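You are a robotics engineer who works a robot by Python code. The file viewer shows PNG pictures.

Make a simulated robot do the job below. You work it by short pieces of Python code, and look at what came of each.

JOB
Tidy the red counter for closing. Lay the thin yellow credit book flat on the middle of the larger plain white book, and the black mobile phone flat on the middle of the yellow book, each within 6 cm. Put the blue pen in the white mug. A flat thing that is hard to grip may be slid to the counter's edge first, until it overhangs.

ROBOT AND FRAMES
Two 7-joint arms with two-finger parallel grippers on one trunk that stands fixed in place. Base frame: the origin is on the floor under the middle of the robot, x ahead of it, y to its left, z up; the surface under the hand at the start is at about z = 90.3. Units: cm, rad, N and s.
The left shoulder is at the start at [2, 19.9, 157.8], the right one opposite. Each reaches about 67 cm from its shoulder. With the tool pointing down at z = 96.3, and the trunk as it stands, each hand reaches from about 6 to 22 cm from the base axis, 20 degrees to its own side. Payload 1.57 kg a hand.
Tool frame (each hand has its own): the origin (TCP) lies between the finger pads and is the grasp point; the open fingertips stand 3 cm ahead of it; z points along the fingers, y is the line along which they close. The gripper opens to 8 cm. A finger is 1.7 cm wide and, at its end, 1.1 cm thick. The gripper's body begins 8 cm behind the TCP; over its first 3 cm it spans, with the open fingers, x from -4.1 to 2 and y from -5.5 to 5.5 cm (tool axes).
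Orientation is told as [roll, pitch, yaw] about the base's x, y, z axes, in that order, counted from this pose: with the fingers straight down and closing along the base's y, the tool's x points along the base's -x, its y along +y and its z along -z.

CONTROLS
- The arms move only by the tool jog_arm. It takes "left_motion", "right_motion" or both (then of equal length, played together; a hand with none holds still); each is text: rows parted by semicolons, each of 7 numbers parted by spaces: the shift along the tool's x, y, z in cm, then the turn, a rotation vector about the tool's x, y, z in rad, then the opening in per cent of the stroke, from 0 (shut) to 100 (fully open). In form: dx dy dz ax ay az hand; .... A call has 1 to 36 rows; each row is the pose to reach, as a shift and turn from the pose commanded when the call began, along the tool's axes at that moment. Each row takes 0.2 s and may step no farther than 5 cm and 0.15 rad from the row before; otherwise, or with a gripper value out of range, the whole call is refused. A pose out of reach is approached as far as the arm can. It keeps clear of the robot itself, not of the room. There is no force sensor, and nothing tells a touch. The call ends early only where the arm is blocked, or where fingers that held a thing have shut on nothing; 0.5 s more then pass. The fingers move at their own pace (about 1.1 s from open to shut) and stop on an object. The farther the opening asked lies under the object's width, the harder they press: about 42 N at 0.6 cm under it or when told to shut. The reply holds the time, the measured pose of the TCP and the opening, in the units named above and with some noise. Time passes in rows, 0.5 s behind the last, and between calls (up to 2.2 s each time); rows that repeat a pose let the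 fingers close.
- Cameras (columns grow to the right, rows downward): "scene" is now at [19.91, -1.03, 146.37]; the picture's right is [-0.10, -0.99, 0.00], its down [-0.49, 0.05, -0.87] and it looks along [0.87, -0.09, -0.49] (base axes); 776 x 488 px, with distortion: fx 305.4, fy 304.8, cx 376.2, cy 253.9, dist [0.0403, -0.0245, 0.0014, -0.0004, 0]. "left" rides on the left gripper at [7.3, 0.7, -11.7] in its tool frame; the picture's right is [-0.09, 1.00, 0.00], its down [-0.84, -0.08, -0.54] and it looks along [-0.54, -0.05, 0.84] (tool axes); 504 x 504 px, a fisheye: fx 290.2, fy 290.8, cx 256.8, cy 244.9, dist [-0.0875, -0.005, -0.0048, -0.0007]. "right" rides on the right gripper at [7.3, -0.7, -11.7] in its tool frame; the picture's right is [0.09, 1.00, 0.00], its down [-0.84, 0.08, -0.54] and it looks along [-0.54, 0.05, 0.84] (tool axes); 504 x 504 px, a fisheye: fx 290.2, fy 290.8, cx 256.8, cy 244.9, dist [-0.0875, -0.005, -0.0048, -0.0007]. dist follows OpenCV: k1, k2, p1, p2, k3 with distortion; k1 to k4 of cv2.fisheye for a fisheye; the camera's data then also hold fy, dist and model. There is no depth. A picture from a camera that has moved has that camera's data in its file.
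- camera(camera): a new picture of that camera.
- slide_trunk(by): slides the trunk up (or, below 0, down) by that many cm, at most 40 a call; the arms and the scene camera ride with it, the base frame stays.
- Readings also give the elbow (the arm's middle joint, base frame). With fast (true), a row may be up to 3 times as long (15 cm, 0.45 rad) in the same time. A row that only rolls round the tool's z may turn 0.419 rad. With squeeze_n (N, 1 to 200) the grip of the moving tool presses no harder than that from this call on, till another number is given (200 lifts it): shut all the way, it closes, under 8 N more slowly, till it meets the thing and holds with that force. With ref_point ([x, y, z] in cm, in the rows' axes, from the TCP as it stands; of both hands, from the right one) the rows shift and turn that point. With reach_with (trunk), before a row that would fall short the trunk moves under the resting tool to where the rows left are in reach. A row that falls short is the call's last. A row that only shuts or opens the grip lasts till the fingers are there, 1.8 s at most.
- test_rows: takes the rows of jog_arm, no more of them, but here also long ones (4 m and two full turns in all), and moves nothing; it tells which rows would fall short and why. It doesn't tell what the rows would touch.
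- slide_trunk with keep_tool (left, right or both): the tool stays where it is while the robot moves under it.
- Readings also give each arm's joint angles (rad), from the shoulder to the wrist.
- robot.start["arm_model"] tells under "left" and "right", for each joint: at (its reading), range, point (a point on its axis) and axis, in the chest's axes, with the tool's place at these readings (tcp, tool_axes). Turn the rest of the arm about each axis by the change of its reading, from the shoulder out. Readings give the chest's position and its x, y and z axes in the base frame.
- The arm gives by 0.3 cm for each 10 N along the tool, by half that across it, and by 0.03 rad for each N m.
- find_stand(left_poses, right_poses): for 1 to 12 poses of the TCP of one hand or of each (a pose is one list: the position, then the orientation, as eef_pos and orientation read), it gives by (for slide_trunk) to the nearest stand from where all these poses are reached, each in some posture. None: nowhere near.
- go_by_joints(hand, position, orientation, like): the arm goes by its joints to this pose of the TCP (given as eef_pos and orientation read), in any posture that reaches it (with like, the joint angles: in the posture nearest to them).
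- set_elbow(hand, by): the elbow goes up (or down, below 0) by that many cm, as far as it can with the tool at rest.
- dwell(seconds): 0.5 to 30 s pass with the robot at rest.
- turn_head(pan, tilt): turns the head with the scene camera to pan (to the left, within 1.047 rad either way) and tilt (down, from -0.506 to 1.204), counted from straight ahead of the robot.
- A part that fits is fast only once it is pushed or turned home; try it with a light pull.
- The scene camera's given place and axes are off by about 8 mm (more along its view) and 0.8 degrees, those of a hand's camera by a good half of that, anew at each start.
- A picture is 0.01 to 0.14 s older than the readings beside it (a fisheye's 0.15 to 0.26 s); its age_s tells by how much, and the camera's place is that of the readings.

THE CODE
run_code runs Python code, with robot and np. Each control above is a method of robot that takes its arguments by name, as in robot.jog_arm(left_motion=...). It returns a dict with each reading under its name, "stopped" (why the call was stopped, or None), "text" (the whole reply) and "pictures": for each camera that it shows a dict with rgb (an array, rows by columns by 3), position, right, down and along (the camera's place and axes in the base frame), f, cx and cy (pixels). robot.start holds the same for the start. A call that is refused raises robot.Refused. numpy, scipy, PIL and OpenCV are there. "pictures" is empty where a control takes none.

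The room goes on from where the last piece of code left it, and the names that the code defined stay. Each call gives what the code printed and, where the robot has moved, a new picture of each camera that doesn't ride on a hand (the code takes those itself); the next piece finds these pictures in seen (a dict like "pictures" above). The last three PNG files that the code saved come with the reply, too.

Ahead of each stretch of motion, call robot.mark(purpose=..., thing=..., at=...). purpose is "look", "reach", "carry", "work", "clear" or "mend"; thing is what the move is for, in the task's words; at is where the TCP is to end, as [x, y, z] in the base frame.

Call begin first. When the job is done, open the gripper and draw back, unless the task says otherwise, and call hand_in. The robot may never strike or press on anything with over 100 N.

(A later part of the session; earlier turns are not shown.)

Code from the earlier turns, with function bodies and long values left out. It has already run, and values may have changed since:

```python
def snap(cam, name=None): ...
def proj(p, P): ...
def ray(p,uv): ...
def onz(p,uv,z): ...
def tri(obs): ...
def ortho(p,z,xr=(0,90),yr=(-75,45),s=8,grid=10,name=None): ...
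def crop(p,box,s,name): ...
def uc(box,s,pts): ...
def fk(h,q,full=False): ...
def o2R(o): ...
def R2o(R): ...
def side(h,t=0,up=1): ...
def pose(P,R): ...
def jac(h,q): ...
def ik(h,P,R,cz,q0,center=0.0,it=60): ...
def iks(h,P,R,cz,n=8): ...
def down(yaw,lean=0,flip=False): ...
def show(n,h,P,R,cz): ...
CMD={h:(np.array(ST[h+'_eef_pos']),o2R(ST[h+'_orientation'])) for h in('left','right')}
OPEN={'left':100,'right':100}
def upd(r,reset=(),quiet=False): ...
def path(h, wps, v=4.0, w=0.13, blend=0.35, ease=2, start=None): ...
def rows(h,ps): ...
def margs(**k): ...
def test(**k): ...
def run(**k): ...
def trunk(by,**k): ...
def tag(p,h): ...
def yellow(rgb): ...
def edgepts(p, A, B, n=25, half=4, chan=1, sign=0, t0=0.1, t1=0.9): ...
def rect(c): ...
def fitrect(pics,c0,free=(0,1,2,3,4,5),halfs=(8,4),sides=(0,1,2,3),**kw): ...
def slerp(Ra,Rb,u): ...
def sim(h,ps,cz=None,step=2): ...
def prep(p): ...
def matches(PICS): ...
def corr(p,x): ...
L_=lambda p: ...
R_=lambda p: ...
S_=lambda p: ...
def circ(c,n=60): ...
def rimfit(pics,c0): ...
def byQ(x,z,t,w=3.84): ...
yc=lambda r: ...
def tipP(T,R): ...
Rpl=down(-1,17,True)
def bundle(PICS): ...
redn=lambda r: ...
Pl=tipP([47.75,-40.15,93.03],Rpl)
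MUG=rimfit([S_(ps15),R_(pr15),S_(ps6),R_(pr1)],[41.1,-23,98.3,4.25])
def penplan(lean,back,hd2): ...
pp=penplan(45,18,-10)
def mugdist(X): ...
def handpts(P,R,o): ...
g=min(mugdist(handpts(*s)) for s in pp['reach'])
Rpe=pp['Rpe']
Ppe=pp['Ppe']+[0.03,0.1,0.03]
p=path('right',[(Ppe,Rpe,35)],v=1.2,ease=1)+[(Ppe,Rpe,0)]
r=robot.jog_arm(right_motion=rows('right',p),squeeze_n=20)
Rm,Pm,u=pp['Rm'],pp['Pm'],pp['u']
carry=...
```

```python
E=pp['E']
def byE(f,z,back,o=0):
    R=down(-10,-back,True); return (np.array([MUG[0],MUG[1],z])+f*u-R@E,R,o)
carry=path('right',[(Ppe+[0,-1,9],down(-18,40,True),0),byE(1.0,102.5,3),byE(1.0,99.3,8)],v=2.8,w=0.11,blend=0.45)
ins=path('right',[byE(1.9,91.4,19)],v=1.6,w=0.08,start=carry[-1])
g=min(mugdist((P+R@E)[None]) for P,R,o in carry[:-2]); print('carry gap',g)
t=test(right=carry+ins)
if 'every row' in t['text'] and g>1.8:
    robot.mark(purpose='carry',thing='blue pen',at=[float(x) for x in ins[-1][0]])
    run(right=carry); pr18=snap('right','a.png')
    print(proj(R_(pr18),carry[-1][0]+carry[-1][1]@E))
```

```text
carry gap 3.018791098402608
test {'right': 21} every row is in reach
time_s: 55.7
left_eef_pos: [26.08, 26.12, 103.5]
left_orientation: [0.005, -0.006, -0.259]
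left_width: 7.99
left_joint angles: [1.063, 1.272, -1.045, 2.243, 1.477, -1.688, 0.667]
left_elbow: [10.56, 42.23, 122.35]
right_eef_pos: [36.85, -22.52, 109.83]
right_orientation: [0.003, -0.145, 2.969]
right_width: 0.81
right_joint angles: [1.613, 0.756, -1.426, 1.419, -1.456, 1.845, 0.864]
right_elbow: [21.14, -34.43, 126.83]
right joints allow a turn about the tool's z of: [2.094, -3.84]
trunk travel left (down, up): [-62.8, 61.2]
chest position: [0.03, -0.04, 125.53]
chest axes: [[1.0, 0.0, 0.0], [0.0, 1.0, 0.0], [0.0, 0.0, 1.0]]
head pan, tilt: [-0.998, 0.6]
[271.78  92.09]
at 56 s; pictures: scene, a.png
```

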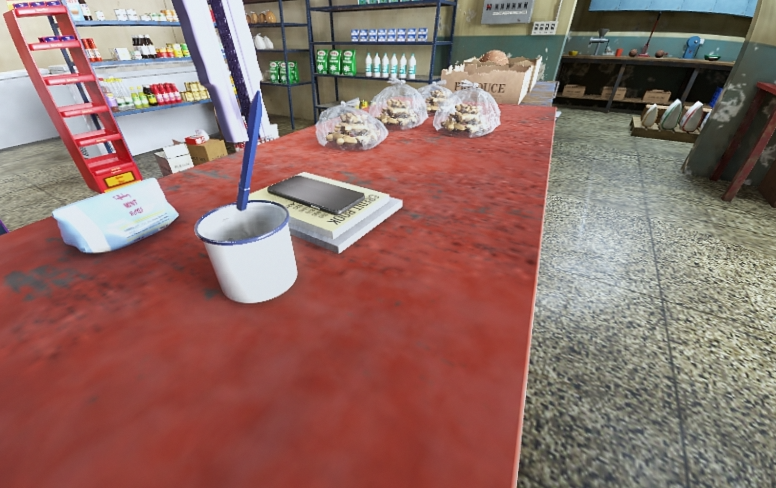

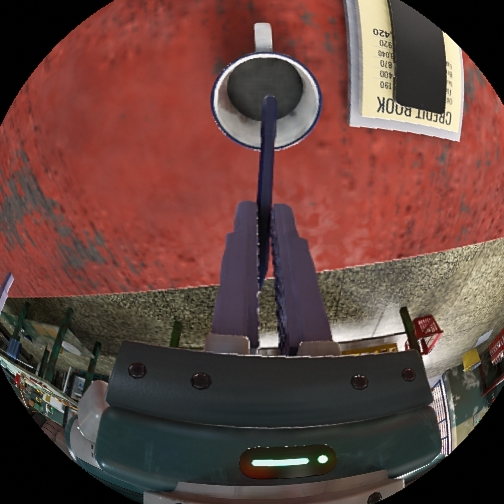

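```python
run(right=ins+[(ins[-1][0],ins[-1][1],45)])
pr19=snap('right','a.png')
Pq,Rq=CMD['right']
out=path('right',[(Pq+[0,0,6],down(-10,-10,True),70),([29,-31,113],down(-10,5,True),100)],v=3.0,blend=0.45)
test(right=out)
```

```text
time_s: 58.0
left_eef_pos: [26.1, 26.12, 103.52]
left_orientation: [0.005, -0.006, -0.259]
left_width: 7.99
left_joint angles: [1.065, 1.272, -1.044, 2.243, 1.477, -1.688, 0.667]
left_elbow: [10.56, 42.23, 122.35]
right_eef_pos: [39.83, -23.13, 102.69]
right_orientation: [0.003, -0.333, 2.968]
right_width: 3.6
right_joint angles: [1.484, 0.436, -1.503, 0.709, -1.501, 1.831, 0.461]
right_elbow: [24.69, -27.87, 123.76]
right joints allow a turn about the tool's z of: [2.443, -3.491]
trunk travel left (down, up): [-62.8, 61.2]
chest position: [0.03, -0.04, 125.53]
chest axes: [[1.0, 0.0, 0.0], [0.0, 1.0, 0.0], [0.0, 0.0, 1.0]]
head pan, tilt: [-0.998, 0.6]
test {'right': 9} right hand would fall short: row 7, 8, 9 (row 7: the arm would meet the robot's body; short by 2.9 cm and 0.052 rad; the last pose is in reach with the trunk moved by 5.0 cm; with reach_with the robot looks for a place from which the rows are in reach)
at 58 s; pictures: scene, a.png
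```

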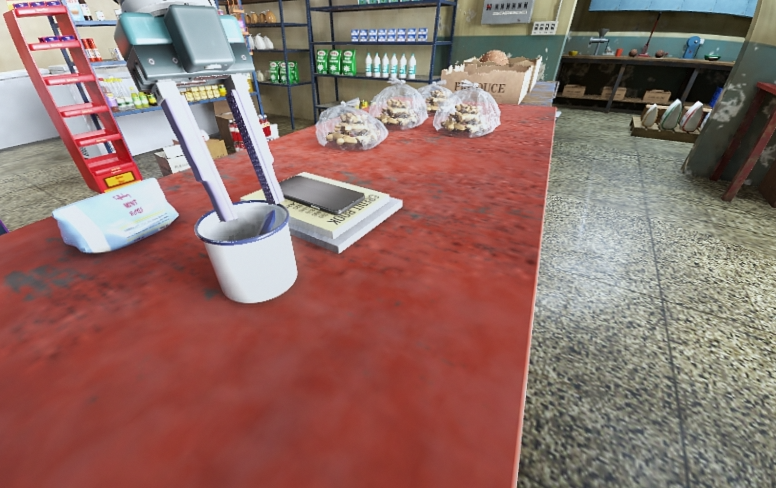

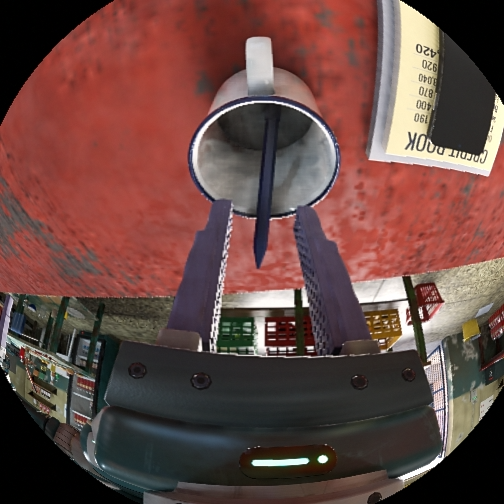

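```python
for Pe,le in (([35,-30,116],20),([37,-29,116],28),([38,-28,114],25)):
    out=path('right',[(Pq+[0,0,6],down(-10,-10,True),70),(Pe,down(-10,le,True),100)],v=3.0,blend=0.45)
    if 'every row' in test(right=out)['text']:
        robot.mark(purpose='clear',thing='blue pen',at=Pe); run(right=out); break
pr20=snap('right','a.png'); ps20=robot.camera(camera='scene')['pictures']['scene']
q=R_(pr20)
print('white',fitrect([q],[47.7,-40.2,-1.1,21.9,16.4,91.5],free=(0,1,2),halfs=(3,2),chan=redn))
print('yellow',fitrect([q],[47.9,-40.1,-1.1,19,14,92.7],free=(0,1,2),halfs=(4,2),chan=yc))
print('phone',fitrect([q],[47.9,-40.1,-1.1,15.1,7.24,93.3],free=(0,1,2),halfs=(5,3),chan=1))
print('mug',rimfit([q,S_(ps20)],MUG))
ortho(q,92.5,xr=(25,75),yr=(-58,12),s=12,grid=10,name='b.png')
```

```text
test {'right': 9} right hand would fall short: row 6, 7, 8, 9 (row 6: the arm would meet the robot's body; short by 2.3 cm and 0.105 rad; the last pose is in reach with the trunk moved by 10.0 cm; with reach_with the robot looks for a place from which the rows are in reach)
test {'right': 10} right hand would fall short: row 7, 8, 9, 10 (row 7: the arm would meet the robot's body; short by 1.7 cm and 0.122 rad; the last pose is in reach with the trunk moved by 10.0 cm; with reach_with the robot looks for a place from which the rows are in reach)
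test {'right': 9} right hand would fall short: row 7, 8, 9 (row 7: the arm would meet the robot's body; short by 1.5 cm and 0.122 rad; the last pose is in reach with the trunk moved by 5.0 cm; with reach_with the robot looks for a place from which the rows are in reach)
white (array([ 47.48, -40.28,  -0.92,  21.9 ,  16.4 ,  91.5 ]), 0.18626800465701962)
yellow (array([ 47.71, -39.99,  -1.23,  19.  ,  14.  ,  92.7 ]), 0.11787288312087883)
phone (array([ 47.55, -39.8 ,  -1.23,  15.1 ,   7.24,  93.3 ]), 0.15170951133992924)
mug [ 41.06 -23.02  98.26   4.28]
at 58 s; pictures: scene, a.png, b.png
```

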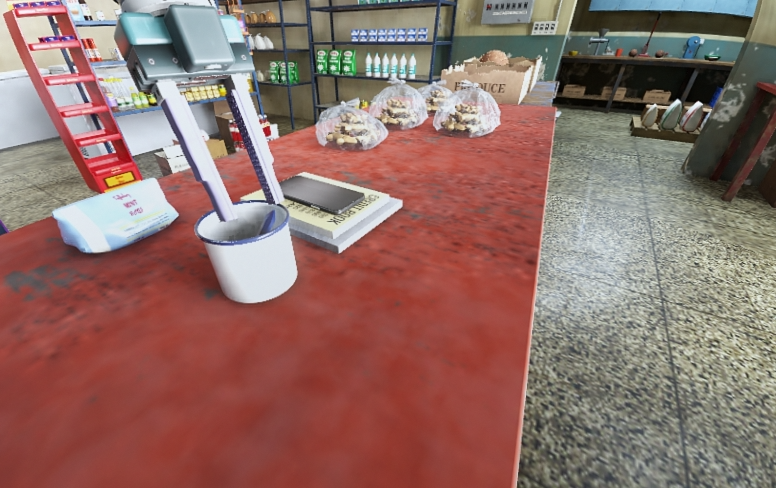

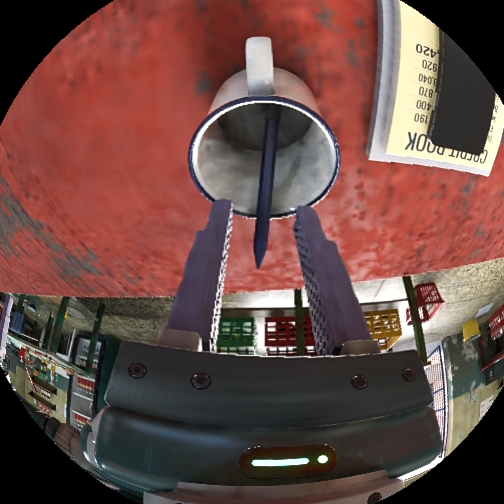

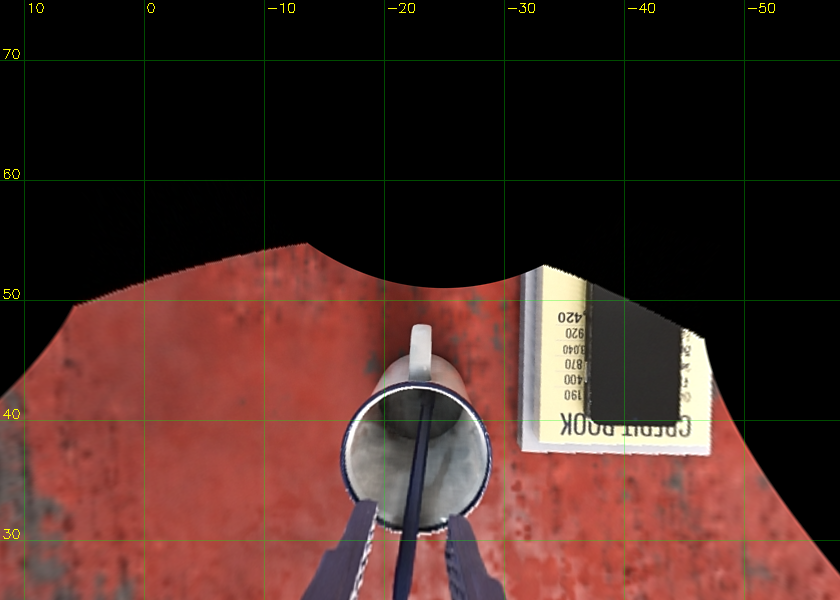

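```python
out=path('right',[(Pq+[-1,0,5],down(-10,-6,True),100)],v=2.5,ease=1)
if 'every row' in test(right=out)['text']:
    robot.mark(purpose='clear',thing='blue pen',at=[float(x) for x in Pq+[-1,0,20]]); run(right=out); trunk(15)
pr21=snap('right','a.png'); ps21=robot.camera(camera='scene')['pictures']['scene']
for q in (R_(pr21),):
    print('white',fitrect([q],[47.7,-40.2,-1.1,21.9,16.4,91.5],free=(0,1,2),halfs=(3,2),chan=redn))
    print('yellow',fitrect([q],[47.9,-40.1,-1.1,19,14,92.7],free=(0,1,2),halfs=(4,2),chan=yc))
    print('phone',fitrect([q],[47.9,-40.1,-1.1,15.1,7.24,93.3],free=(0,1,2),halfs=(5,3),chan=1))
print('mug',rimfit([q,S_(ps21)],MUG))
```

```text
test {'right': 5} every row is in reach
time_s: 59.4
left_eef_pos: [26.1, 26.12, 103.52]
left_orientation: [0.005, -0.006, -0.259]
left_width: 7.99
left_joint angles: [1.065, 1.272, -1.044, 2.243, 1.477, -1.688, 0.667]
left_elbow: [10.56, 42.23, 122.35]
right_eef_pos: [39.05, -23.05, 107.74]
right_orientation: [0.002, -0.103, 2.967]
right_width: 7.99
right_joint angles: [1.576, 0.723, -1.445, 1.332, -1.524, 1.772, 0.792]
right_elbow: [21.76, -33.89, 125.73]
right joints allow a turn about the tool's z of: [2.094, -3.665]
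trunk travel left (down, up): [-62.8, 61.2]
chest position: [0.03, -0.04, 125.53]
chest axes: [[1.0, 0.0, 0.0], [0.0, 1.0, 0.0], [0.0, 0.0, 1.0]]
head pan, tilt: [-0.998, 0.6]
time_s: 61.9
left_eef_pos: [26.06, 26.02, 118.5]
left_orientation: [0.005, -0.006, -0.259]
left_width: 7.99
left_joint angles: [1.066, 1.271, -1.04, 2.243, 1.48, -1.695, 0.668]
left_elbow: [10.6, 42.19, 136.89]
right_eef_pos: [39.06, -23.03, 122.7]
right_orientation: [0.001, -0.107, 2.967]
right_width: 7.99
right_joint angles: [1.588, 0.721, -1.463, 1.325, -1.511, 1.768, 0.789]
right_elbow: [21.71, -33.47, 140.71]
trunk travel left (down, up): [-77.8, 46.2]
chest position: [-0.01, -0.05, 140.22]
chest axes: [[1.0, 0.0, 0.0], [0.0, 1.0, 0.0], [0.0, 0.0, 1.0]]
head pan, tilt: [-0.998, 0.6]
white (array([ 47.59, -39.96,  -1.05,  21.9 ,  16.4 ,  91.5 ]), 0.22470373471538596)
yellow (array([ 47.75, -39.86,  -1.2 ,  19.  ,  14.  ,  92.7 ]), 0.19928178579968725)
phone (array([ 47.78, -39.91,  -1.15,  15.1 ,   7.24,  93.3 ]), 0.319779488542428)
mug [ 41.11 -23.02  98.27   4.25]
at 62 s; pictures: scene, a.png
```

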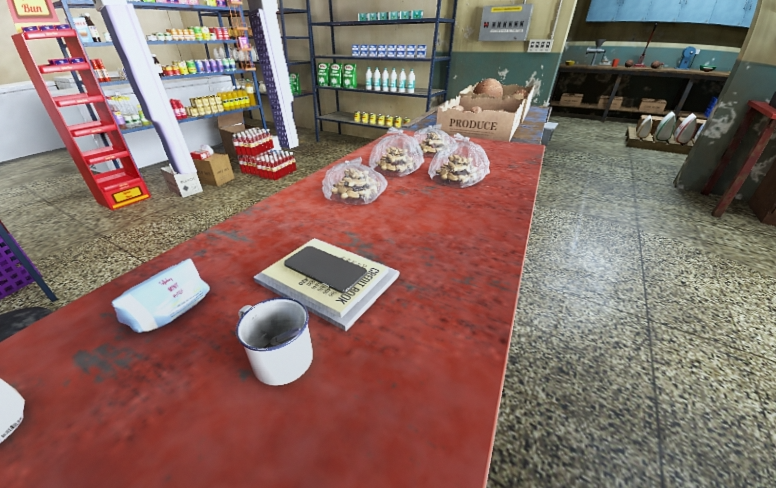

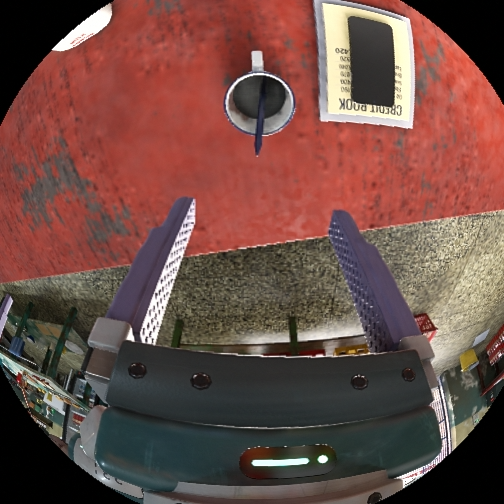

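Request:
hand_in()

```text
Handed in.
```

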